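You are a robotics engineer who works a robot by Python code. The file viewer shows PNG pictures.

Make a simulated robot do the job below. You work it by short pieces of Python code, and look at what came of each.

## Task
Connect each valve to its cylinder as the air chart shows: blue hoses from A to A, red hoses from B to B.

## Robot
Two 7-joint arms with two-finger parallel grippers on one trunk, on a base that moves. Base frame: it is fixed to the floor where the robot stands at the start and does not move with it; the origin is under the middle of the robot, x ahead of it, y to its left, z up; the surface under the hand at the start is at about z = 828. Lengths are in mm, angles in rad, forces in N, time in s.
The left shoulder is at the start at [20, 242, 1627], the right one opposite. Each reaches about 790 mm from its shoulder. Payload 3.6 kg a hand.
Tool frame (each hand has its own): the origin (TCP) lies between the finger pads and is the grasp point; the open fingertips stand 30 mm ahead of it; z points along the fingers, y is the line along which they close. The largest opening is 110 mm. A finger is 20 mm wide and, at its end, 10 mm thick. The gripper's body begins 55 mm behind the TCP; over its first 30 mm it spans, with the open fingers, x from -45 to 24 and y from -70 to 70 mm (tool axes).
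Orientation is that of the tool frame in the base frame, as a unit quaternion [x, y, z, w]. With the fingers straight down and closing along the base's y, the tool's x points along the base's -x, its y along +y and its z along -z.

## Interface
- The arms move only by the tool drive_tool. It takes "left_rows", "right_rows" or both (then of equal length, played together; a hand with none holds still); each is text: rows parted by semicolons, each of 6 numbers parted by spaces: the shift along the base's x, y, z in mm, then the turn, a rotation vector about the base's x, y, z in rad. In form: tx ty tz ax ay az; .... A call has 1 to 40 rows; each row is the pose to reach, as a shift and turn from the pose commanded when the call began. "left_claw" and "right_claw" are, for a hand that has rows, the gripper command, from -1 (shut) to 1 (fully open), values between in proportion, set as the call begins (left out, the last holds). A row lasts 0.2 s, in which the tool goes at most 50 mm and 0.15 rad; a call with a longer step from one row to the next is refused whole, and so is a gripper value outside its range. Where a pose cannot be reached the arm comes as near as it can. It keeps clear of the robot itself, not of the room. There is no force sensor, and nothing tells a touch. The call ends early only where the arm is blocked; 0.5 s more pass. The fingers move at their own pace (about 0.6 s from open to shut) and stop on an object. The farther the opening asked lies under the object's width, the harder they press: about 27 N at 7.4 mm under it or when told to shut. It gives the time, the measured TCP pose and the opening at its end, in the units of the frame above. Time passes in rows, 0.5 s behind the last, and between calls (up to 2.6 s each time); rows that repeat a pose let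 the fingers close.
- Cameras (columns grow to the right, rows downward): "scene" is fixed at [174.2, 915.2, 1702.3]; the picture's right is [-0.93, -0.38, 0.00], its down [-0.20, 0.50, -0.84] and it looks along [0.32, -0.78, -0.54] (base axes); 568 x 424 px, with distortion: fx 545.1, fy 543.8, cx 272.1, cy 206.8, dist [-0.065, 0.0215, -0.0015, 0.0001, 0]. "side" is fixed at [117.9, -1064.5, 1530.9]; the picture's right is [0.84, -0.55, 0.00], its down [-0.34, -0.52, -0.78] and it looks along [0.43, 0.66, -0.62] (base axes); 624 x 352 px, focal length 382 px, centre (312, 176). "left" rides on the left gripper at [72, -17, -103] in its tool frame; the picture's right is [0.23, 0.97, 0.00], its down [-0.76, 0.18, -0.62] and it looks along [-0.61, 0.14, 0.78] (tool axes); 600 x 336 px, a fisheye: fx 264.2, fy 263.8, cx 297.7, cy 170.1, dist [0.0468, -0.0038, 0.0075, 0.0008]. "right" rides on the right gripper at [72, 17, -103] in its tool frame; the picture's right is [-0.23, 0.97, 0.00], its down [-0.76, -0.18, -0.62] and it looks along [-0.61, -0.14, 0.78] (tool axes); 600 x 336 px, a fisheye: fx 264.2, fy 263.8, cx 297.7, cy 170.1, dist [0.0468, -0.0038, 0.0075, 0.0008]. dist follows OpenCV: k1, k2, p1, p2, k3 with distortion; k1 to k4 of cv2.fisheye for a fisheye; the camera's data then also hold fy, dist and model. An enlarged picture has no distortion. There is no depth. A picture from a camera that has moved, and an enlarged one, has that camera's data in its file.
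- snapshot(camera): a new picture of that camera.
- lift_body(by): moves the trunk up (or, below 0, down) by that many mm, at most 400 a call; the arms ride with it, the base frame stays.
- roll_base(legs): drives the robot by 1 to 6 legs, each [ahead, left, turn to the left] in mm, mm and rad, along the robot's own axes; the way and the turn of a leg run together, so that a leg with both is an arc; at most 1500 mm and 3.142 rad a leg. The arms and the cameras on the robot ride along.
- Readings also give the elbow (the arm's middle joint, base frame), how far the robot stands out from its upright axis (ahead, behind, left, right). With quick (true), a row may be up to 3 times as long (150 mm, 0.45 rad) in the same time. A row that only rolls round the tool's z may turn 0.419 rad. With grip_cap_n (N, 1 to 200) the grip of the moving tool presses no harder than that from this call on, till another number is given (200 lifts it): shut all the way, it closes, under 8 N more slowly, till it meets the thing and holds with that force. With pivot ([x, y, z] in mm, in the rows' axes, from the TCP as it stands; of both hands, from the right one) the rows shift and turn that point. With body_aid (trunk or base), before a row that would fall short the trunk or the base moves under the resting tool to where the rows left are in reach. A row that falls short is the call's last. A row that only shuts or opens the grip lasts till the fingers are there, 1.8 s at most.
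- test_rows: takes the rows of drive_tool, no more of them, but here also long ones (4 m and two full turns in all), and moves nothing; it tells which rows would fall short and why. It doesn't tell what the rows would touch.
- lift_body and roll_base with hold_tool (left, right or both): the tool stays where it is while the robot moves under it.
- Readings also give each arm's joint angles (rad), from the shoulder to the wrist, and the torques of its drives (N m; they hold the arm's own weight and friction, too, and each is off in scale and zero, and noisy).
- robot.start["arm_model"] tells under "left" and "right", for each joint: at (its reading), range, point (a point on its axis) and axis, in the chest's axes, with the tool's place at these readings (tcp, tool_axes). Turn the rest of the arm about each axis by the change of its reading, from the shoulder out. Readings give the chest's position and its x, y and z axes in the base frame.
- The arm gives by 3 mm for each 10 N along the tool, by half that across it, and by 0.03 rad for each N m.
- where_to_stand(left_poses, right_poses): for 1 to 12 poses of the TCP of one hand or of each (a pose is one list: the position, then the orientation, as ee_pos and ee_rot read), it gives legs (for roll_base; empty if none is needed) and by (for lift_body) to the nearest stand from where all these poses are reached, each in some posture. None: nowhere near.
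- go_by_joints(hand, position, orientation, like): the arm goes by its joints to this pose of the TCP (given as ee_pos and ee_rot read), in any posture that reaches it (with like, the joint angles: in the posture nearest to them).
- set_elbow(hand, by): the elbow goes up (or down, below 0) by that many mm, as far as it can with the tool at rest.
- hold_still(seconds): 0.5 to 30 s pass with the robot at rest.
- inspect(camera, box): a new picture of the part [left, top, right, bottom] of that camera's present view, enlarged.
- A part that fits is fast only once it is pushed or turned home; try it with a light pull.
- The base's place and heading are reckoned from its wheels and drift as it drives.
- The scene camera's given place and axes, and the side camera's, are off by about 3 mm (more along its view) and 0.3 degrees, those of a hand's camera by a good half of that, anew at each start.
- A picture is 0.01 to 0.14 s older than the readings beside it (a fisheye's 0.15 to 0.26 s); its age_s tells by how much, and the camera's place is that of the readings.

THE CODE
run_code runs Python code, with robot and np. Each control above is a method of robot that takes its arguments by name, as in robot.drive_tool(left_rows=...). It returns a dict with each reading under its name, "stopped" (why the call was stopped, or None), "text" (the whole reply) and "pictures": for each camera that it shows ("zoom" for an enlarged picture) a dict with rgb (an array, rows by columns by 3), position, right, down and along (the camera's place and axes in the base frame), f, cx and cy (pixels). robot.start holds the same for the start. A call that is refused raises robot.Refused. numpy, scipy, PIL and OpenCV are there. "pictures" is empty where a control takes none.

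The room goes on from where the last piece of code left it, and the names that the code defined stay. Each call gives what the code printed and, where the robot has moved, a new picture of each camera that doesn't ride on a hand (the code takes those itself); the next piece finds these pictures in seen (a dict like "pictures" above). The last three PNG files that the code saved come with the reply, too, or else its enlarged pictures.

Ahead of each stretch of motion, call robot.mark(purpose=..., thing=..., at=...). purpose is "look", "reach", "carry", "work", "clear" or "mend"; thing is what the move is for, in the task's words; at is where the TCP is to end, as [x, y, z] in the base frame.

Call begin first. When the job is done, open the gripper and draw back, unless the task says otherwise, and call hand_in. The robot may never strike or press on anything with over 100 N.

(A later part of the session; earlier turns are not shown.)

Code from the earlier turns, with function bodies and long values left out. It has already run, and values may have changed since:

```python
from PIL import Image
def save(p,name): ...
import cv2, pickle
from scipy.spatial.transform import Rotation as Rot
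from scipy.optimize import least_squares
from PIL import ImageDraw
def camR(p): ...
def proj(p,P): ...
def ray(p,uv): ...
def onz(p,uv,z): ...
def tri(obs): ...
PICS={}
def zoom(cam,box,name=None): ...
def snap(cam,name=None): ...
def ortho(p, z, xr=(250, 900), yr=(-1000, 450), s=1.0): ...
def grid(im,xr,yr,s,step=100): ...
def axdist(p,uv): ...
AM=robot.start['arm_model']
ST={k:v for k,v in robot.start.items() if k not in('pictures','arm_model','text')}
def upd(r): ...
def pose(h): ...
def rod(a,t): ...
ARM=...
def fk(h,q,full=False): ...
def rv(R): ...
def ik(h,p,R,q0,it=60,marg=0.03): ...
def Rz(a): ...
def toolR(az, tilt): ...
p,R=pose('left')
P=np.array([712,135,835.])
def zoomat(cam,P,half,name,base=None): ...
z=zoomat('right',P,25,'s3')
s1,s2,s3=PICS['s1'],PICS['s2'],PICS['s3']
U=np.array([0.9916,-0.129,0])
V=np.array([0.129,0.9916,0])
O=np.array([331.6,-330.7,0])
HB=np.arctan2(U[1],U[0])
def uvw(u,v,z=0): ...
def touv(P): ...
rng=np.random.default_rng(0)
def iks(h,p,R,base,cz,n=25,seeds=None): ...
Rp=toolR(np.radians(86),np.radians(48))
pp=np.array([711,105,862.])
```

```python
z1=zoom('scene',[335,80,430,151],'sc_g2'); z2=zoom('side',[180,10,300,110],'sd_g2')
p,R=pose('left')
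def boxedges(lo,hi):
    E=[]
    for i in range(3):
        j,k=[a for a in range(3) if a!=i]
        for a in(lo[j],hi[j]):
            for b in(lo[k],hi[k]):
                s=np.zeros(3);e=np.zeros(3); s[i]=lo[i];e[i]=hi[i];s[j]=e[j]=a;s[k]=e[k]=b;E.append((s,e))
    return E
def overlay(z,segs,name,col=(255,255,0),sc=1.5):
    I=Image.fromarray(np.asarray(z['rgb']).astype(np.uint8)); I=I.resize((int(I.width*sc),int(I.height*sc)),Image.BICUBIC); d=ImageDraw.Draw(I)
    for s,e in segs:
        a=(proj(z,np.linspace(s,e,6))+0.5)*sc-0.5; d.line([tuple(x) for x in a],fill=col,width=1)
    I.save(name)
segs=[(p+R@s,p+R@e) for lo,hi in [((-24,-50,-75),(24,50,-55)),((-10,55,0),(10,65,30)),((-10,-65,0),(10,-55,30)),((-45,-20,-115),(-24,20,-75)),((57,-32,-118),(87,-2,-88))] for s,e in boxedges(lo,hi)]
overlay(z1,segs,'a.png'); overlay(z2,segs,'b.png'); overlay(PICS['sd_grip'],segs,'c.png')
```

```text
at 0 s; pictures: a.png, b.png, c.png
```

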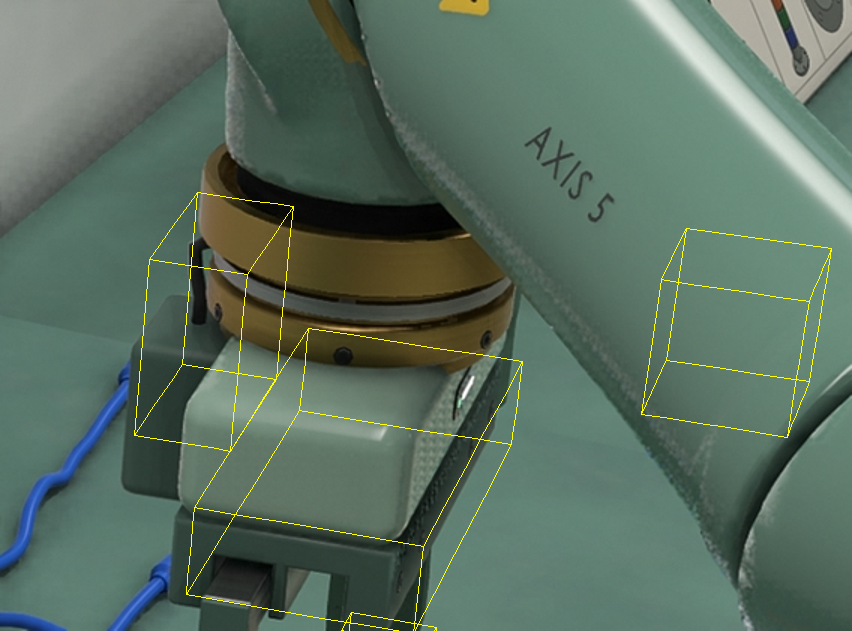

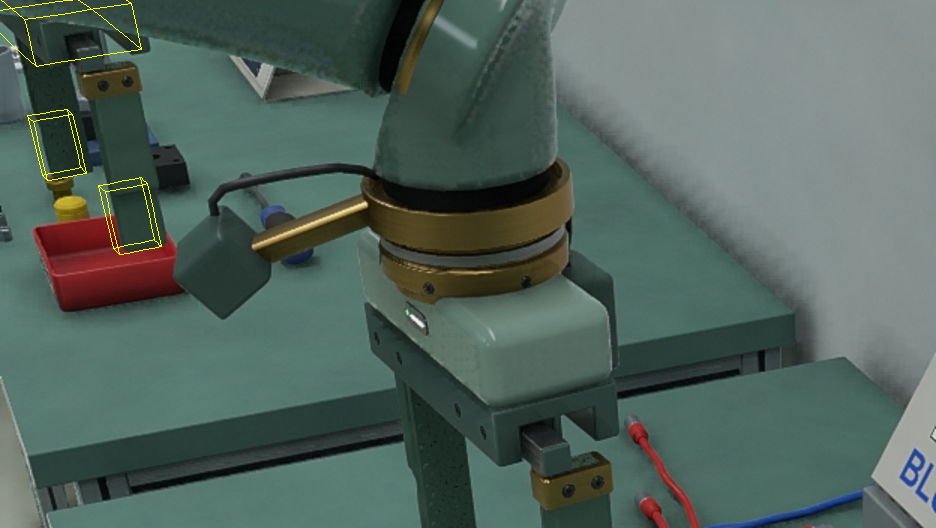

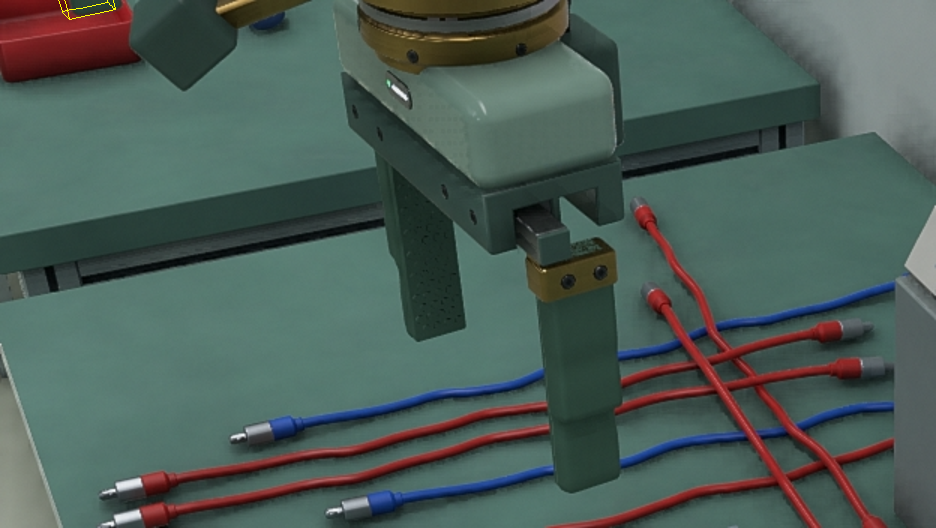

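```python
from scipy.interpolate import PchipInterpolator
rad=np.radians; deg=np.degrees
def mkR(az,tilt,roll=0.):
    # roll: about the horizontal direction az
    return rod([np.cos(az),np.sin(az),0],roll)@toolR(az,tilt)
def decomp(R,az_near=None):
    y=R[:,1]; y0=toolR(0,0)[:,1]
    az=np.arctan2(y[1],y[0])-np.arctan2(y0[1],y0[0])
    d=np.array([np.cos(az),np.sin(az),0]); yh=toolR(az,0)[:,1]
    roll=np.arctan2(np.cross(yh,y)@d,yh@y)
    z=rod(d,-roll)@R[:,2]; tilt=np.arctan2(z@d,-z[2])
    if az_near is not None: az=az+2*np.pi*np.round((az_near-az)/(2*np.pi))
    return az,tilt,roll
def state(h,az_near=None):
    p,R=pose(h); return np.r_[p,decomp(R,az_near)]
def W(p,az,tilt,roll=0.): return np.r_[np.asarray(p,float),az,tilt,roll]
def curve(s0,wps,v=42,w=0.125):
    K=np.array([s0]+list(wps),float)
    K[0,3]+=2*np.pi*np.round((K[1,3]-K[0,3])/(2*np.pi))
    c=[max(np.linalg.norm(b[:3]-a[:3])/v,np.linalg.norm(b[3:]-a[3:])/w,1e-3) for a,b in zip(K[:-1],K[1:])]
    t=np.r_[0,np.cumsum(c)]; f=PchipInterpolator(t,K,axis=0); X=f(np.linspace(0,t[-1],600)); dX=np.diff(X,axis=0)
    s=np.r_[0,np.cumsum(np.maximum(np.maximum(np.linalg.norm(dX[:,:3],axis=1)/v,np.linalg.norm(dX[:,3:],axis=1)/w),1e-9))]
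    return X,s
def sample(X,s,n,ramp=1.5):
    r=min(ramp,n/2); tt=np.arange(1,n+1.)
    F=np.where(tt<r,tt**2/(2*r),np.where(tt>n-r,n-r-(n-tt)**2/(2*r),tt-r/2))/(n-r)
    return np.stack([np.interp(F*s[-1],s,X[:,i]) for i in range(6)],1)
def rowtext(p0,R0,Y):
    return '; '.join(' '.join('%.2f'%a for a in (y[:3]-p0))+' '+' '.join('%.4f'%a for a in rv(mkR(*y[3:])@R0.T)) for y in Y)
def plan(left=None,right=None,v=42,w=0.125,n=None):
    C={h:curve(state(h),wp,v,w) for h,wp in(('left',left),('right',right)) if wp is not None}
    N=n or max(2,int(np.ceil(max(c[1][-1] for c in C.values())+1.5)))
    return {h:sample(*c,N) for h,c in C.items()}
def show(r=None):
    for h in('left','right'):
        s=state(h); print(h,s[:3].round(1),'uv',touv(s[:3])[:2].round(1),'az/tilt/roll',deg(s[3:]).round(1),'w',ST[h+'_grip_width'],'elbow',ST[h+'_elbow'],'q',np.round(ST[h+'_joint angles'],2))
    print('t',ST['time_s'],'stopped',ST['stopped'],'base',ST['robot x, y, heading'],'chest',ST['chest position'])
def test(Y):
    return robot.test_rows(**{h+'_rows':rowtext(*pose(h),y) for h,y in Y.items()})['text']
def go(Y,**kw):
    r=robot.drive_tool(**{h+'_rows':rowtext(*pose(h),y) for h,y in Y.items()},**kw); upd(r)
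    if r['stopped']: print('STOPPED',r['text'])
    return r
def claw(wd): return float(np.clip(2*wd/110-1,-1,1))
def simq(h,Y,base,cz,q0=None,verbose=True):
    q=np.array(ST[h+'_joint angles'] if q0 is None else q0); Rb=Rz(base[2]); c=np.array([base[0],base[1],cz]); out=[]
    for y in Y:
        q,e=ik(h,Rb.T@(y[:3]-c),Rb.T@mkR(*y[3:]),q); el=Rb@fk(h,q,True)[2][3]+c; out.append((q,e,el))
    if verbose:
        for i in list(range(0,len(Y),max(1,len(Y)//6)))+[len(Y)-1]: print(i,out[i][0].round(2),'err %.1f'%out[i][1],'elbow uvz',touv(out[i][2]).round())
        print('max err',max(o[1] for o in out))
    return out
def tonow(Y,base,cz):
    # poses for a future stand, restated for the present one
    b=ST['robot x, y, heading']; da=b[2]-base[2]; Y=np.array(Y)
    Y[:,:3]=(Y[:,:3]-[base[0],base[1],cz])@Rz(da).T+[b[0],b[1],ST['chest position'][2]]; Y[:,3]+=da; return Y
def fromnow(s,base,cz):
    b=ST['robot x, y, heading']; da=base[2]-b[2]; s=np.array(s)
    s[:3]=Rz(da)@(s[:3]-[b[0],b[1],ST['chest position'][2]])+[base[0],base[1],cz]; s[3]+=da; return s
TH=rad(50); TI=TH-np.pi/2; ZT=828.
def pickpose(Pb,az,th=TH,clear=1.0,back=4.,zt=None):
    # Pb: sleeve/boot boundary on the axis; the finger's low corner goes 'back' behind it
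    d=np.array([np.cos(az),np.sin(az),0]); c=np.array([Pb[0],Pb[1],(ZT if zt is None else zt)+clear])-back*d
    return W(c-toolR(az,th)@np.array([-10,0,30]),az,th)
SL=np.r_[uvw(-290,80)[:2],HB-0.45]; CZ=1290
pk=pickpose([709,128,835],rad(82)); hov=pk+[0,0,70,0,0,0]; print(SL,pk)
s0=fromnow(state('left'),SL,CZ)
X,s=curve(s0,[hov,pk]); Y=sample(X,s,int(s[-1]+2.5)); print(len(Y)); o=simq('left',Y,SL,CZ)
print(test({'left':tonow(Y,SL,CZ)}))
```

```text
[  54.356 -213.962   -0.579] [706.14  107.647 855.944   1.431   0.873   0.   ]
19
0 [ 0.36 -0.12 -0.76  1.48  1.04 -2.32  1.63] err 0.0 elbow uvz [ -76.  182. 1010.]
3 [ 0.35  0.08 -0.57  1.64  1.61 -2.83  1.67] err 0.0 elbow uvz [ -47.  242. 1005.]
6 [ 0.52  0.49 -0.75  1.65  2.06 -2.83  1.55] err 0.1 elbow uvz [  34.  335. 1054.]
9 [ 0.62  0.73 -0.84  1.55  2.14 -2.83  1.17] err 0.0 elbow uvz [  60.  392. 1100.]
12 [ 0.57  0.81 -0.71  1.4   1.84 -2.83  0.64] err 0.0 elbow uvz [  54.  419. 1109.]
15 [ 0.53  0.85 -0.59  1.17  1.11 -2.32 -0.23] err 0.0 elbow uvz [  49.  433. 1115.]
18 [ 0.62  0.75 -0.77  0.8   0.84 -1.87 -0.46] err 0.0 elbow uvz [  60.  399. 1104.]
18 [ 0.62  0.75 -0.77  0.8   0.84 -1.87 -0.46] err 0.0 elbow uvz [  60.  399. 1104.]
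max err 0.13404647667770048
every row is in reach
at 0 s; pictures: scene, side
```

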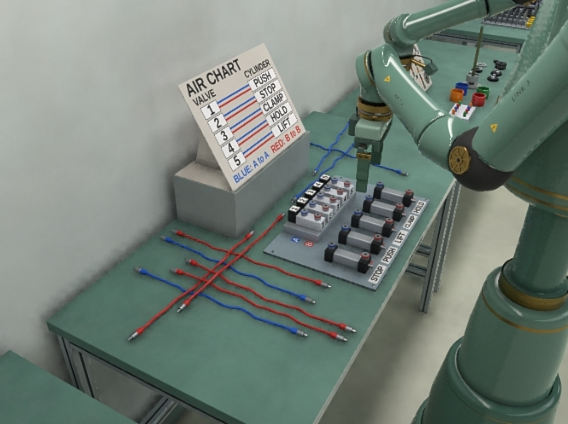

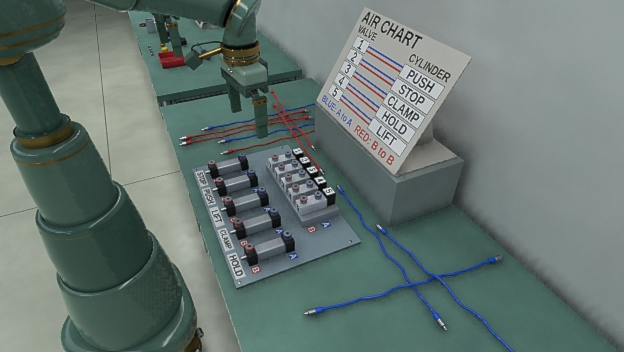

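```python
CYL={'STOP':176,'PUSH':88,'LIFT':0,'CLAMP':-88,'HOLD':-176}
SOCK={}
for k,v in CYL.items(): SOCK[k+'_B']=uvw(0,v,877); SOCK[k+'_A']=uvw(92,v,877)
for i in range(1,6): SOCK['%dB'%i]=uvw(168,49.5*(3-i),896); SOCK['%dA'%i]=uvw(207,49.5*(3-i),896)
def patch(p,P,half=20,s=8):
    g=(np.arange(2*half*s)-(half*s-0.5))/s; X,Yy=np.meshgrid(P[0]-g,P[1]-g,indexing='ij')
    Q=np.stack([X.ravel(),Yy.ravel(),np.full(X.size,P[2])],1); uv=proj(p,Q).astype(np.float32)
    im=cv2.remap(np.asarray(p['rgb']).astype(np.uint8),uv[:,0].reshape(X.shape),uv[:,1].reshape(X.shape),cv2.INTER_LINEAR)
    return im,X,Yy
def findhole(p,P,search=12):
    s=8; im,X,Yy=patch(p,P,search+9,s); g=cv2.cvtColor(im,cv2.COLOR_RGB2GRAY).astype(np.float32)
    n=int(7.2*s); r=np.hypot(*np.meshgrid(np.arange(-n,n+1),np.arange(-n,n+1)))/s
    T=np.clip((r-3.1)/0.6,0,1).astype(np.float32); M=(r<7.0).astype(np.float32)
    c=cv2.matchTemplate(g,T,cv2.TM_CCOEFF_NORMED,mask=M); c[~np.isfinite(c)]=0
    i,j=np.unravel_index(np.argmax(c),c.shape); sc=c[i,j]; i+=n;j+=n
    I,J=np.indices(g.shape); ci,cj=float(i),float(j)
    for _ in range(3):
        rr=np.hypot(I-ci,J-cj)/s; dk=np.median(g[rr<2]); br=np.median(g[(rr>4.6)&(rr<6.5)])
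        w=np.clip((0.35*dk+0.65*br-g)/(0.4*(br-dk)+1e-6),0,1)*(rr<5)
        if w.sum()<1: return None
        ci=(w*I).sum()/w.sum(); cj=(w*J).sum()/w.sum()
    Q=np.array([X[0,0]-ci/s,Yy[0,0]-cj/s,P[2]]); dia=2*np.sqrt(w.sum()/np.pi)/s
    vis=im.copy(); cv2.circle(vis,(int(cj),int(ci)),int(4.5*s),(255,255,0),1)
    return dict(uv=proj(p,Q)[0],Q=Q,score=float(sc),dia=dia,vis=vis)
def sheet(ims,name,cols=10,sz=120,labels=None):
    rows=(len(ims)+cols-1)//cols; I=Image.new('RGB',(cols*sz,rows*sz)); d=ImageDraw.Draw(I)
    for i,m in enumerate(ims):
        I.paste(Image.fromarray(m).resize((sz,sz),Image.LANCZOS),((i%cols)*sz,(i//cols)*sz))
        if labels: d.text(((i%cols)*sz+2,(i//cols)*sz+2),labels[i],fill=(255,255,0))
    I.save(name)
def survey(cam,keys,SK=None,search=12):
    SK=SK or SOCK; b=snap(cam); H,Wd=b['rgb'].shape[:2]; out={}
    hx={'scene':47,'side':52}.get(cam,36); hy=hx if cam in('left','right') else hx*H/Wd
    zs=[]
    for k in keys:
        u,v=proj(b,SK[k])[0]
        if not(6<u<Wd-6 and 6<v<H-6): continue
        z=None
        for zz in zs:
            a=proj(zz,SK[k]+np.array([[18,18,0],[18,-18,0],[-18,18,0],[-18,-18,0]])); hh,ww=zz['rgb'].shape[:2]
            if a.min()>0 and a[:,0].max()<ww and a[:,1].max()<hh: z=zz;break
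        if z is None:
            if cam in('left','right'): hx=hy=max(30,30*264/np.linalg.norm(SK[k]-b['position']))
            uu=np.clip(u,hx,Wd-hx); vv=np.clip(v,hy,H-hy); z=zoom(cam,[uu-hx,vv-hy,uu+hx,vv+hy]); zs.append(z)
        f=findhole(z,SK[k],search)
        if f is not None: f['p']={kk:vv for kk,vv in z.items() if kk!='rgb'}; out[k]=f
    return out
SV0={c:survey(c,list(SOCK)) for c in('left','right','scene','side')}
ims=[];lab=[]
for c in SV0:
    for k,f in SV0[c].items(): ims.append(f['vis']); lab.append('%s %s %.2f'%(c[:2],k,f['score']))
sheet(ims,'a.png',labels=lab)
```

```text
at 0 s; pictures: a.png
```

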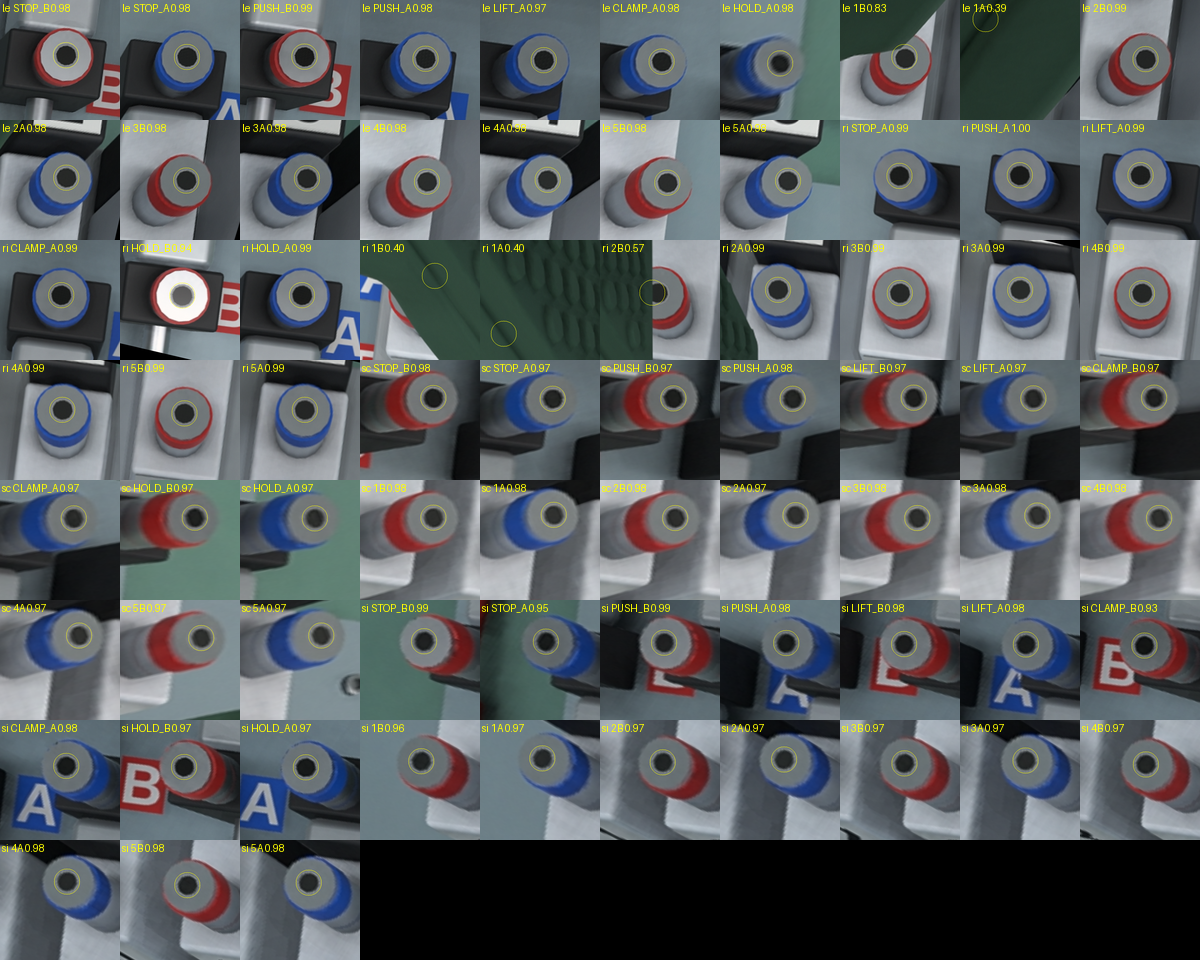

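```python
def boardpts(b):
    x0,y0,yaw,pc,uA,uVB,uVA,pv,v0,zc,zv=b; Uu=np.array([np.cos(yaw),np.sin(yaw),0]); Vv=np.array([-Uu[1],Uu[0],0]); o=np.array([x0,y0,0]); D={}
    for k,v in CYL.items():
        D[k+'_B']=o+Vv*pc*v/88+[0,0,zc]; D[k+'_A']=D[k+'_B']+Uu*uA
    for i in range(1,6):
        c=o+Vv*(v0+pv*(3-i))+[0,0,zv]; D['%dB'%i]=c+Uu*uVB; D['%dA'%i]=c+Uu*uVA
    return D
def adj(p,d):
    # d: shift (mm) and turn (mrad) in the camera's own axes
    M=camR(p); q=dict(p); q['position']=p['position']+M.T@d[:3]; M2=cv2.Rodrigues(np.asarray(d[3:6],float)*1e-3)[0].T@M
    q['right'],q['down'],q['along']=M2; return q
FE={}
for h in('left','right'):
    p,R=pose(h); b=snap(h); FE[h]=[]; ims=[]
    for sg in(1,-1):
        yy=sg*ST[h+'_grip_width']/2
        z=zoomat(h,p+R@np.array([0,yy,18]),42,None,b); FE[h].append(z)
        segs=[(p+R@np.array(a),p+R@np.array(c)) for a,c in[((-10,yy,30),(10,yy,30)),((-10,yy,30),(-10,yy,-20)),((10,yy,30),(10,yy,-20))]]
        overlay(z,segs,'t.png',sc=1); ims.append(np.array(Image.open('t.png').resize((600,600))))
    Image.fromarray(np.clip(np.hstack(ims)*1.6,0,255).astype(np.uint8)).save(h+'_f.png')
cams=['left','right','scene','side']
def res(x):
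    D=boardpts(x[:11]); r=[]
    for i,c in enumerate(cams):
        d=x[11+6*i:17+6*i]
        for k,f in SV0[c].items():
            if f['score']>0.92:
                p=adj(f['p'],d); r+=list((proj(p,D[k])[0]-f['uv'])/p['f']*np.linalg.norm(D[k]-p['position'])/0.15)
        r+=list(d/([1.7]*3+[3]*3 if i<2 else [3,3,6]+[5.2]*3))
    return np.array(r)
x0=np.r_[331.6,-330.7,HB,88,92,168,207,49.5,0,877,896,np.zeros(24)]
so=least_squares(res,x0); print(so.x[:11]); print(so.x[11:].reshape(4,6)); print(np.sqrt(np.mean(so.fun**2))*0.15)
print(np.sqrt(np.diag(np.linalg.inv(so.jac.T@so.jac)))[:11])
```

```text
[ 334.559 -332.141   -0.133   87.742   91.697  167.47   207.33    49.861    0.014  877.851  897.773]
[[ 0.615  0.467 -0.859 -3.464  0.351 -4.114]
 [-0.517  0.17   2.    -0.413 -2.02   3.63 ]
 [ 1.53  -1.344 -2.544 -1.564  1.356  3.261]
 [-2.118 -0.344  1.275 -0.103 -0.815 -2.516]]
0.051834356907875884
[1.174 1.179 0.001 0.262 0.288 0.515 0.637 0.15  0.061 1.626 1.587]
at 0 s; pictures: left_f.png, t.png, right_f.png
```

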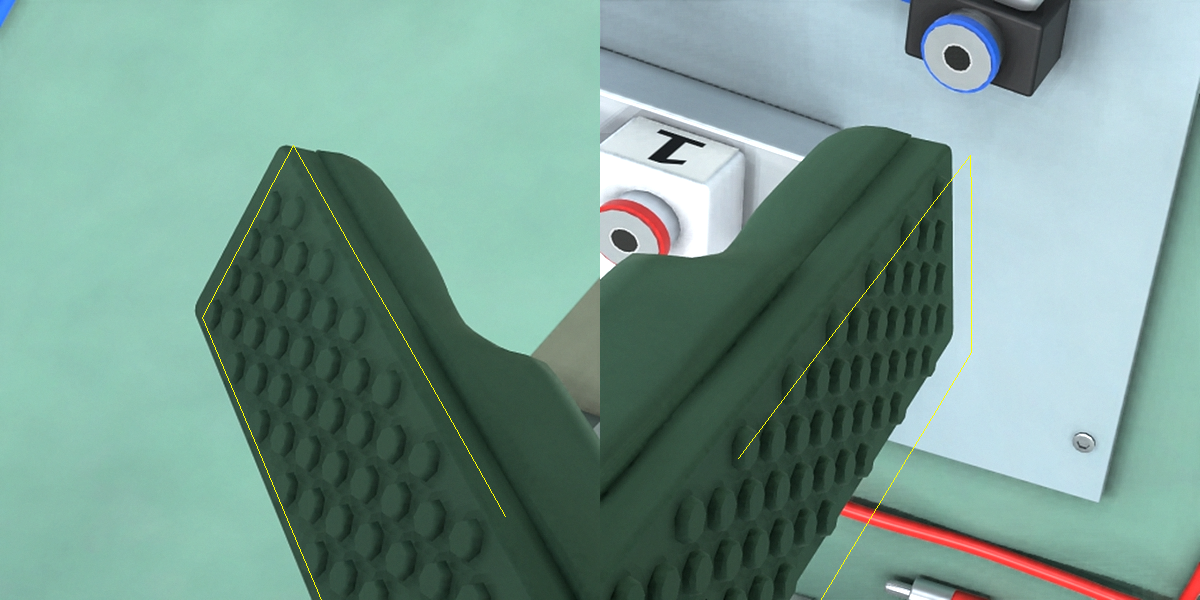

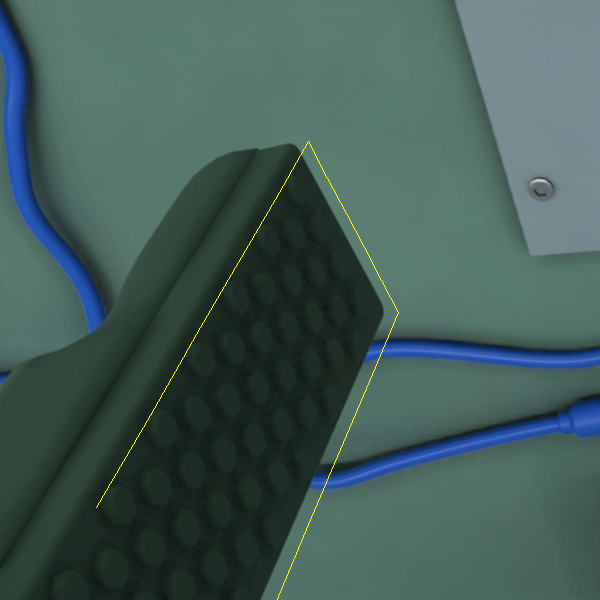

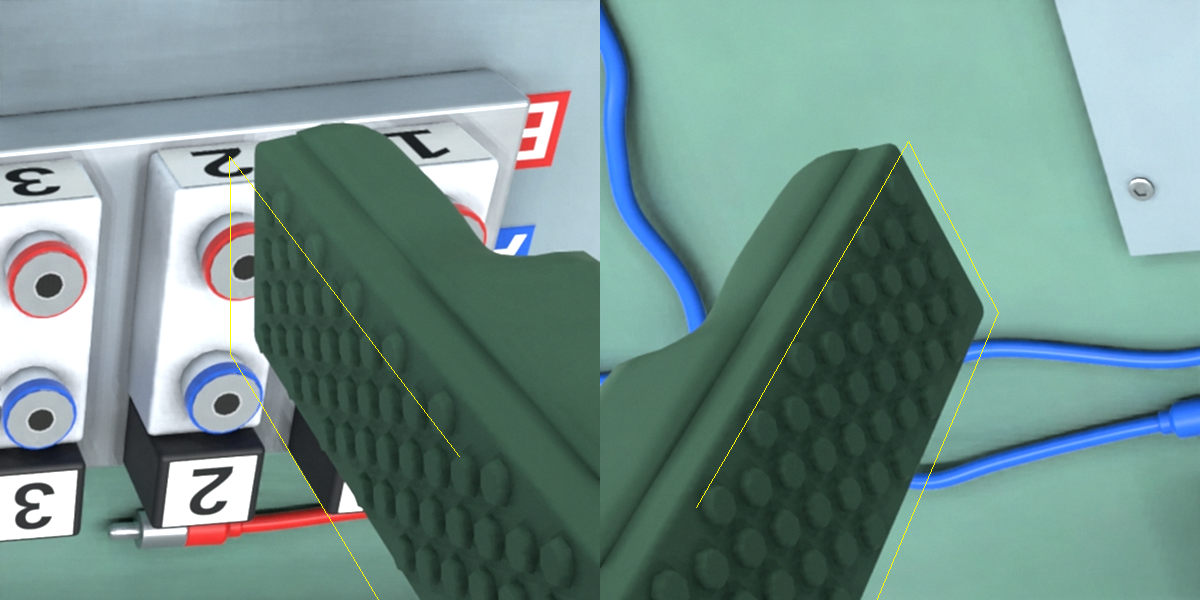

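```python
FOBS=[]
for h,obs in(('left',[((283,143),(193,312)),((352,147),(353,338))]),('right',[((256,146),(255,336)),((296,143),(385,314))])):
    p,R=pose(h)
    for z,sg,(a,b) in zip(FE[h],(1,-1),obs):
        assert z['rgb'].shape[:2]==(600,600)
        zz={k:v for k,v in z.items() if k!='rgb'}
        FOBS+=[(h,zz,p,R,10,sg,ST[h+'_grip_width']/2,np.array(a),0.5),(h,zz,p,R,-10,sg,ST[h+'_grip_width']/2,np.array(b),0.25)]
OBS=[]; STAND=0; CIDX={c:i for i,c in enumerate(cams)}; VIEW=0
def addobs(cam,sv,minscore=0.93):
    global VIEW
    VIEW+=1; n=0
    for k,f in sv.items():
        if f['score']>minscore: OBS.append((cam,STAND,VIEW,k,f['p'],f['uv'])); n+=1
    return n
for c in cams: addobs(c,SV0[c])
def board(b): return boardpts([b[0],b[1],b[2]*1e-3,88,92,168,208,50,0,b[3],b[3]+20])
def T2(P,t):  # true frame -> frame of the readings at a stand
    return (np.asarray(P)-O)@Rz(t[2]*1e-3).T+O+np.array([t[0],t[1],t[3]])
CAL=dict(b=np.array([334.5,-332.1,-133,878.]),d=np.zeros((4,6)),f=np.zeros(3),t={0:np.zeros(4)})
def ba(verbose=True):
    global SOCK
    stands=sorted({o[1] for o in OBS}-{0}); views=sorted({o[2] for o in OBS if o[0] in('left','right')})
    G={}
    for o in OBS: G.setdefault((o[0],o[1],o[2]),[]).append(o)
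    # per view: unit rays in camera axes
    GG=[]
    for (c,s,vw),os in G.items():
        p=os[0][4]; M=camR(p); GG.append((c,s,vw,p,[o[3] for o in os],np.array([M@ray(o[4],o[5]) for o in os])))
    def unpack(x):
        t={0:np.zeros(4)}; t.update({s:x[31+4*i:35+4*i] for i,s in enumerate(stands)}); n=31+4*len(stands)
        return x[:4],x[4:28].reshape(4,6),x[28:31],t,{vw:x[n+6*i:n+6*i+6] for i,vw in enumerate(views)}
    def res(x):
        b,d,f,t,vn=unpack(x); D=board(b); r=[]
        for c,s,vw,p,ks,rays in GG:
            P=np.array([D[k] for k in ks]); dd=d[CIDX[c]]
            if c in('left','right'): P=T2(P,t[s]); dd=dd+vn[vw]
            q=adj(p,dd); Q=(P-q['position'])@camR(q).T; r.append(np.cross(Q,rays).ravel()/0.12)
        for h,z,p,R,xx,sg,hw,uv,sig in FOBS:
            q=adj(z,d[CIDX[h]]); P=p+R@np.array([xx*(1+f[0]/10),sg*(hw+f[1]),30+f[2]]); r.append(np.cross(P-q['position'],ray(q,uv))/sig)
        r.append((d/np.array([[1.7]*3+[3]*3]*2+[[3,3,6]+[5.2]*3]*2)).ravel()); r.append((f-[0,0.5,0])/[0.2,0.5,0.3])
        for s in stands: r.append(t[s]/[20,20,30,0.5])
        for vw in views: r.append(vn[vw]/[0.25,0.25,0.25,0.7,0.7,0.7])
        return np.concatenate(r)
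    x0=np.r_[CAL['b'],CAL['d'].ravel(),CAL['f'],np.ravel([CAL['t'].get(s,np.zeros(4)) for s in stands]),np.zeros(6*len(views))]
    so=least_squares(res,x0,loss='soft_l1',f_scale=2.,max_nfev=12); b,d,f,t,vn=unpack(so.x); CAL.update(b=b,d=d,f=f,t=t,vn=vn)
    sd=np.sqrt(np.diag(np.linalg.inv(so.jac.T@so.jac))); CAL['sd']=sd
    setstand()
    if verbose: print('board',b,sd[:4],'\ncam',d,'\nsd',sd[4:16],'\nfing',f,'stand',t.get(STAND),'rms',np.sqrt(np.mean(so.fun**2)))
def curT(): return CAL['t'].get(STAND,CAL['t'][max(CAL['t'])])
def setstand():
    global SOCK
    SOCK={k:T2(P,curT()) for k,P in board(CAL['b']).items()}
def fix(p):
    c=p['cam']; q=adj(p,CAL['d'][CIDX[c]])
    if c in('scene','side'):
        t=curT(); Rr=Rz(t[2]*1e-3); q['position']=T2(q['position'],t)
        for k in('right','down','along'): q[k]=Rr@q[k]
    return q
ba()
for a,b,c in [((252,247),(296,297),None),((293,201),(245,303),(323,188)),((324,171),(190,311),(334,200))]:
    print(tri([(fix(s1),a),(fix(s3),b)]+([(fix(s2),c)] if c else [])))
print('R4',tri([(fix(s1),(8,372)),(fix(s3),(520,356))]),tri([(fix(s1),(45,346)),(fix(s3),(462,357))]))
# in-hand place of the pin tip after a table pick, and the matching insertion pose
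def nomtip(th=TH,clear=1.0,back=4.): return np.array([-10,0,30])+toolR(0,th).T@np.array([24+back,0,6.5-clear])
def inspose(k,az,up=0,tip=None,tilt=None):
    tip=nomtip() if tip is None else tip; tilt=TI if tilt is None else tilt
    return W(SOCK[k]+[0,0,up]-toolR(az,tilt)@tip,az,tilt)
print(nomtip())
AL=HB+np.pi/2; AF=HB+np.pi; AR=HB+1.5*np.pi
wl=[hov,pk,pk+[0,0,60,0,0,0],W(uvw(290,330,1130),AL,rad(10)),W(uvw(170,130,1300),AL,TI),inspose('4B',AL,30),inspose('4B',AL,-10)]
X,s=curve(s0,wl); Y=sample(X,s,39); o=simq('left',Y,SL,CZ); print(test({'left':tonow(Y,SL,CZ)}))
s0r=fromnow(state('right'),SL,CZ); s0r[2]=1163
wr=[W(uvw(60,-150,1080),AR-0.5,TI),W(uvw(120,0,1030),AR-0.5,TI),inspose('HOLD_B',AR-0.3,30),inspose('HOLD_B',AR-0.3,-10)]
X,s=curve(fromnow(state('right'),SL,CZ),wr); Y=sample(X,s,39); o=simq('right',Y,SL,CZ); print(test({'right':tonow(Y,SL,CZ)}))
```

```text
board [ 335.359 -331.851 -132.484  876.037] [0.582 0.293 1.122 0.838] 
cam [[ 1.272  0.216 -0.449 -3.806  1.077 -4.48 ]
 [-0.213  0.101  2.91  -0.699 -1.975  3.699]
 [ 0.653 -0.129 -6.157 -1.667  0.715  3.318]
 [-0.989  0.206 -0.208 -0.325 -0.751 -2.717]] 
sd [0.25  0.327 0.908 1.153 1.123 1.152 0.29  0.369 0.909 1.483 1.362 1.114] 
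fing [-0.205  0.693 -0.03 ] stand [0. 0. 0. 0.] rms 0.393811249038643
(array([718.491, 151.853, 825.549]), array([0.285, 0.285]))
(array([713.464, 127.821, 829.875]), array([0.211, 1.027, 0.997]))
(array([711.078, 108.326, 830.561]), array([0.661, 1.016, 0.832]))
R4 (array([766.062, 245.811, 829.454]), array([0.059, 0.059])) (array([763.099, 227.265, 827.005]), array([0.668, 0.668]))
[12.211  0.    47.914]
0 [ 0.36 -0.12 -0.76  1.48  1.05 -2.33  1.63] err 0.0 elbow uvz [ -75.  183. 1010.]
6 [ 0.56  0.58 -0.78  1.62  2.12 -2.83  1.45] err 0.1 elbow uvz [  46.  356. 1070.]
12 [ 0.49  0.77 -0.48  1.27  1.28 -2.59  0.04] err 0.1 elbow uvz [  42.  420. 1097.]
18 [ 0.53  0.91 -0.42  1.36  1.36 -2.6  -0.15] err 0.0 elbow uvz [  50.  451. 1131.]
24 [ 1.11  1.14 -0.66  1.72  2.6  -2.62  0.45] err 0.0 elbow uvz [  80.  477. 1245.]
30 [ 1.03  0.78 -0.42  2.03  2.3  -2.09  0.63] err 0.0 elbow uvz [ 115.  387. 1194.]
36 [ 0.42  0.3  -0.37  1.79  1.42 -1.77 -0.01] err 0.0 elbow uvz [   1.  299. 1026.]
38 [ 0.34  0.25 -0.36  1.67  1.3  -1.62 -0.22] err 0.0 elbow uvz [ -24.  295. 1011.]
max err 0.19739475295009157
every row is in reach
0 [ 0.49  1.03 -0.93  1.48  1.5  -1.4   0.74] err 0.1 elbow uvz [-398. -420. 1140.]
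6 [ 0.51  1.18 -0.87  1.84  1.52 -1.35  0.46] err 0.0 elbow uvz [-423. -435. 1179.]
12 [ 0.61  1.17 -0.79  1.99  1.74 -1.36  0.05] err 0.0 elbow uvz [-412. -440. 1187.]
18 [ 0.82  0.86 -0.83  1.95  1.97 -1.53 -0.13] err 0.0 elbow uvz [-318. -422. 1155.]
24 [ 0.93  0.4  -1.01  1.81  1.73 -1.52  0.07] err 0.0 elbow uvz [-198. -344. 1126.]
30 [ 0.82  0.37 -1.05  1.75  1.64 -1.43 -0.1 ] err 0.0 elbow uvz [-211. -326. 1095.]
36 [ 0.62  0.73 -0.91  1.77  1.91 -1.44 -0.62] err 0.0 elbow uvz [-319. -387. 1099.]
38 [ 0.56  0.69 -0.91  1.68  1.87 -1.39 -0.72] err 0.0 elbow uvz [-321. -375. 1084.]
max err 0.056410350009330854
right hand would fall short: row 21, 22, 23, 24, 25, 26, 27, 28, 29, 30, 31, 32, 33, 34, 35 (row 21: the arm would meet the other arm; short by 5.0 mm and 0.0 rad; another posture of the arm reaches the last pose; with body_aid the robot looks for a place from which the rows are in reach)
at 0 s; pictures: scene, side
```

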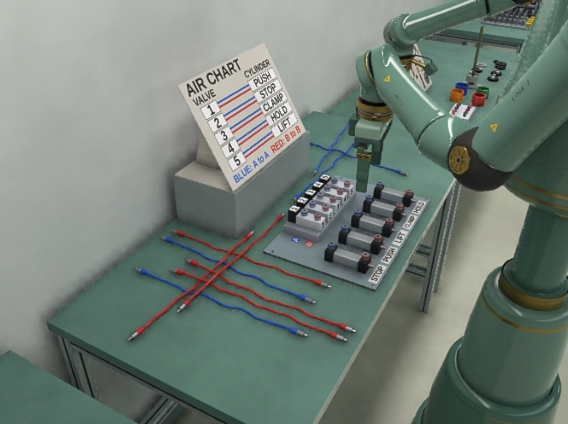

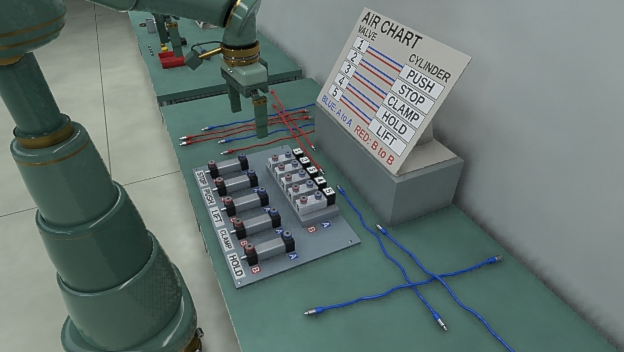

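```python
def leg(target):
    b=np.array(ST['robot x, y, heading'],float); ph=target[2]-b[2]
    Dl=Rz(-b[2]-ph/2)[:2,:2]@(np.array(target[:2])-b[:2])/np.sinc(ph/2/np.pi)
    return [float(Dl[0]),float(Dl[1]),float(ph)]
def mark(purpose,thing,at): robot.mark(purpose=purpose,thing=thing,at=[float(round(a,1)) for a in at[:3]])
pk=pickpose([713,128,830],rad(82),zt=824)
mark('reach','red hose for valve 4 and HOLD, first plug',pk)
print(leg(SL)); r=upd(robot.roll_base(legs=[leg(SL)])); print(r['text']); STAND=1
b=snap('left','a')
```

```text
[115.6768269448578, -193.3541417928428, -0.5803662403996259]
time_s: 2.8
left_ee_pos: [329.8, -430.9, 1197.9]
left_ee_rot: [0.288, 0.958, -0.001, 0.0]
left_grip_width: 109.9
left_joint angles: [0.422, -0.082, -0.874, 1.459, 1.082, -2.244, 1.712]
left_joint torques: [8.67, -6.03, 0.96, 6.8, -0.01, 0.03, 0.1]
left_elbow: [296.8, -147.0, 1352.8]
right_ee_pos: [134.8, -781.0, 1163.8]
right_ee_rot: [0.288, 0.958, -0.001, 0.001]
right_grip_width: 109.8
right_joint angles: [0.49, 1.021, -0.935, 1.464, 1.497, -1.405, 0.761]
right_joint torques: [11.64, 11.46, 3.81, 3.12, -0.07, -0.1, 0.1]
right_elbow: [-116.9, -696.7, 1474.8]
trunk travel left (down, up): [-740.0, 23.0]
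robot x, y, heading: [54.8, -215.0, -0.587]
stands out: [435.0, 295.0, 305.0, 565.0]
chest position: [56.2, -215.8, 1626.7]
chest axes: [[0.8335, -0.5525, 0.0001], [0.5525, 0.8335, -0.0013], [0.0006, 0.0012, 1.0]]
at 3 s; pictures: scene, side, a.png
```

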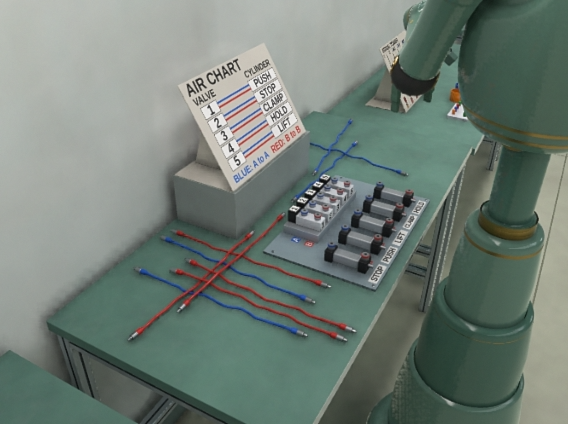

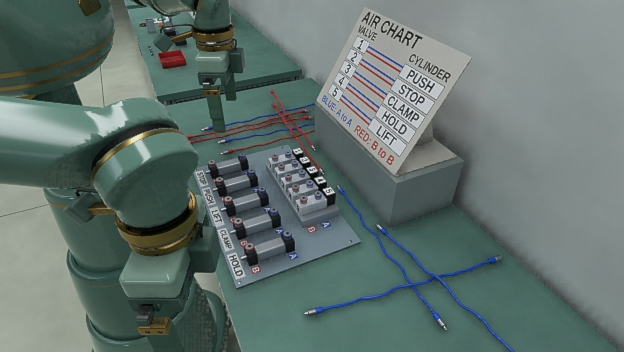

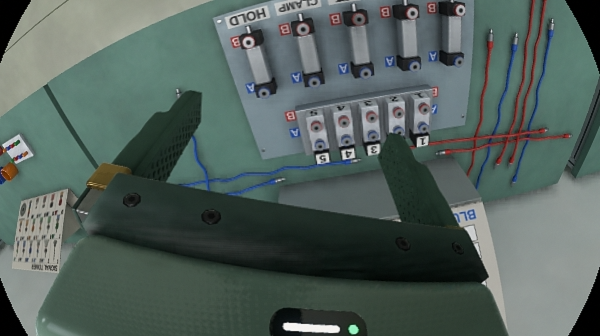

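```python
for c in('left','right'):
    sv=survey(c,list(SOCK)); print(c,addobs(c,sv))
ba()
cz=ST['chest position'][2]; dz=cz-CZ
pk=pickpose(T2([713,128,830],curT()),rad(82),zt=824)
hov=pk+[0,0,130,0,0,0]
wr=[W(uvw(20,-260,1163),AR-0.6,TI*0.6)]
Y=plan(left=[W(uvw(230,200,1260),rad(118),rad(15)),hov+[0,0,dz,0,0,0]],right=wr); print(len(Y['left'])); print(test(Y))
o=simq('left',Y['left'],ST['robot x, y, heading'],cz); o=simq('right',Y['right'],ST['robot x, y, heading'],cz)
print(hov,dz)
```

```text
left 19
right 10
board [ 334.971 -331.899 -132.476  875.763] [0.535 0.286 0.999 0.808] 
cam [[ 1.031  0.464 -0.896 -2.854  2.131 -3.042]
 [-0.341  0.079  3.07  -0.448 -0.916  3.663]
 [ 0.648  0.09  -6.29  -1.711  0.948  3.341]
 [-1.247  0.523 -0.25  -0.379 -0.79  -2.699]] 
sd [0.217 0.305 0.885 0.875 0.914 0.945 0.227 0.326 0.886 1.017 1.019 0.866] 
fing [-0.192  0.752 -0.034] stand [-0.34  -0.376 -2.301 -0.183] rms 0.41541996959496785
19
every row is in reach
0 [ 0.43 -0.06 -0.86  1.48  1.1  -2.25  1.69] err 0.0 elbow uvz [ -52.  188. 1352.]
3 [ 0.44  0.17 -0.7   1.62  1.34 -2.39  1.51] err 0.0 elbow uvz [ -14.  250. 1355.]
6 [ 0.49  0.38 -0.57  1.61  1.63 -2.54  1.3 ] err 0.0 elbow uvz [  23.  307. 1377.]
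9 [ 0.55  0.57 -0.51  1.51  1.85 -2.69  1.05] err 0.0 elbow uvz [  50.  356. 1409.]
12 [ 0.61  0.72 -0.51  1.36  1.91 -2.83  0.74] err 0.0 elbow uvz [  66.  392. 1442.]
15 [ 0.59  0.79 -0.43  1.26  1.51 -2.77  0.17] err 0.2 elbow uvz [  62.  413. 1451.]
18 [ 0.55  0.94 -0.53  1.25  1.17 -2.43 -0.27] err 0.0 elbow uvz [  54.  450. 1473.]
18 [ 0.55  0.94 -0.53  1.25  1.17 -2.43 -0.27] err 0.0 elbow uvz [  54.  450. 1473.]
max err 0.19419273557025304
0 [ 0.5   1.01 -0.94  1.46  1.48 -1.41  0.74] err 0.1 elbow uvz [-396. -418. 1471.]
3 [ 0.49  0.97 -0.95  1.55  1.39 -1.37  0.61] err 0.0 elbow uvz [-390. -413. 1463.]
6 [ 0.5   0.92 -0.97  1.6   1.33 -1.32  0.44] err 0.0 elbow uvz [-381. -406. 1452.]
9 [ 0.51  0.86 -0.99  1.61  1.31 -1.27  0.23] err 0.0 elbow uvz [-367. -398. 1442.]
12 [ 0.54  0.79 -1.01  1.59  1.34 -1.24 -0.02] err 0.0 elbow uvz [-348. -389. 1431.]
15 [ 0.58  0.7  -1.03  1.51  1.43 -1.23 -0.3 ] err 0.0 elbow uvz [-323. -376. 1422.]
18 [ 0.61  0.62 -1.04  1.43  1.52 -1.25 -0.51] err 0.1 elbow uvz [-299. -364. 1416.]
18 [ 0.61  0.62 -1.04  1.43  1.52 -1.25 -0.51] err 0.1 elbow uvz [-299. -364. 1416.]
max err 0.08763564229388354
[710.854 106.392 981.944   1.431   0.873   0.   ] 336.70000000000005
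at 3 s; pictures: scene, side, 106_zoom.png, 107_zoom.png, 108_zoom.png
```

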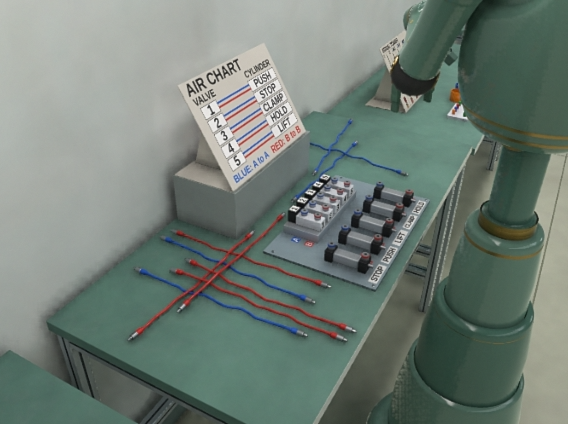

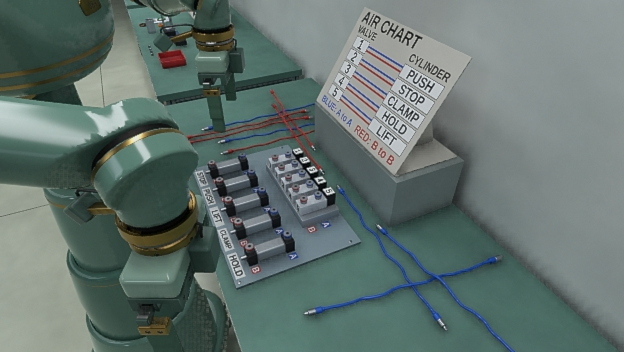

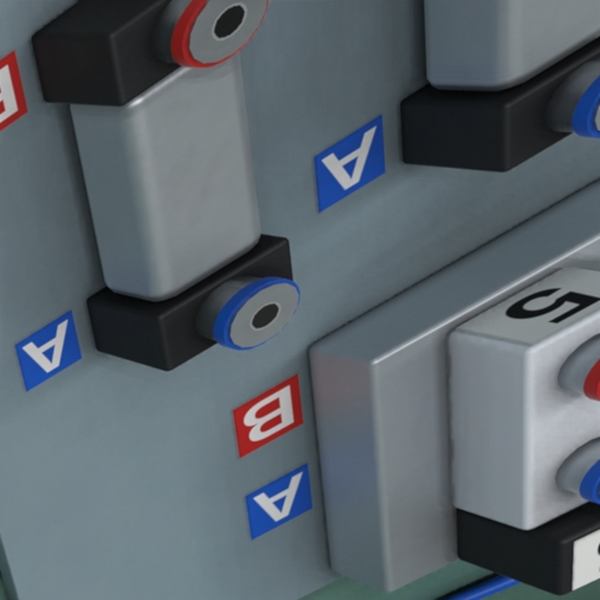

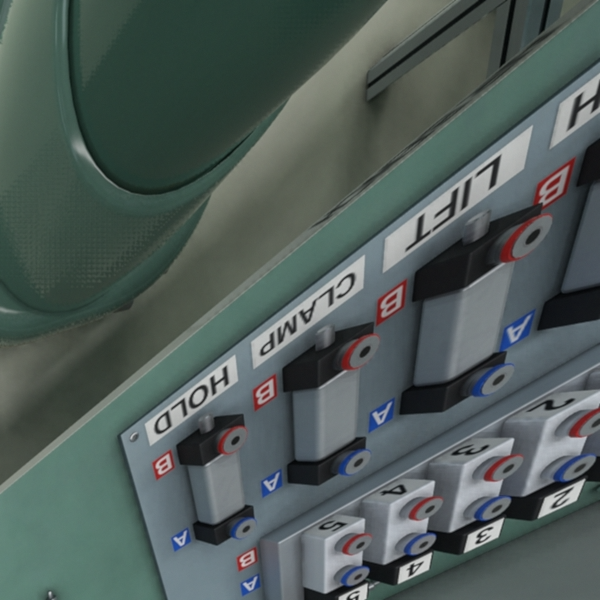

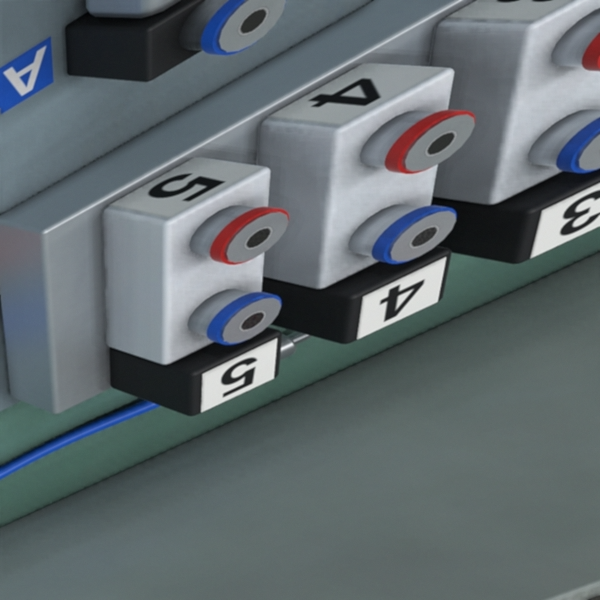

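```python
def blank(): Image.new('RGB',(8,8)).save('n.png')
r=go(Y,left_claw=claw(30),right_claw=claw(50)); show()
Pb=T2([713,128,830],curT())
zA=zoomat('left',Pb,22,'pA')
print('right',addobs('right',survey('right',list(SOCK))))
r=upd(robot.lift_body(by=-float(dz),hold_tool='right')); show()
b=snap('left','a'); zB=zoomat('left',Pb,35,'pB',b)
```

```text
left [ 711.5  104.1 1320.3] uv [320.6 480.2] az/tilt/roll [81.9 49.8 -0. ] w 30.4 elbow [457.0, 118.3, 1508.0] q [ 0.7   1.05 -0.86  1.27  1.34 -2.34 -0.19]
right [ 317.1 -590.7 1160.9] uv [  19.2 -259.7] az/tilt/roll [228.1 -23.8  -0.4] w 50.0 elbow [-12.2, -657.3, 1417.3] q [ 0.61  0.62 -1.04  1.45  1.52 -1.26 -0.49]
t 7.1 stopped None base [54.8, -214.8, -0.587] chest [56.4, -219.0, 1625.6]
right 17
left [711.4 105.9 981.2] uv [320.3 481.9] az/tilt/roll [82.  49.9 -0.1] w 30.4 elbow [459.5, 126.0, 1161.9] q [ 0.58  1.07 -0.65  1.38  1.33 -2.41 -0.15]
right [ 317.6 -590.3 1163.2] uv [  19.6 -259.2] az/tilt/roll [228.3 -23.6  -0.2] w 50.0 elbow [14.9, -750.8, 1236.8] q [ 1.31  0.87 -1.01  2.01  2.25 -1.88  0.26]
t 12.5 stopped None base [54.8, -214.8, -0.587] chest [77.3, -232.8, 1293.8]
at 13 s; pictures: scene, side, pA.png, a.png, pB.png
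```

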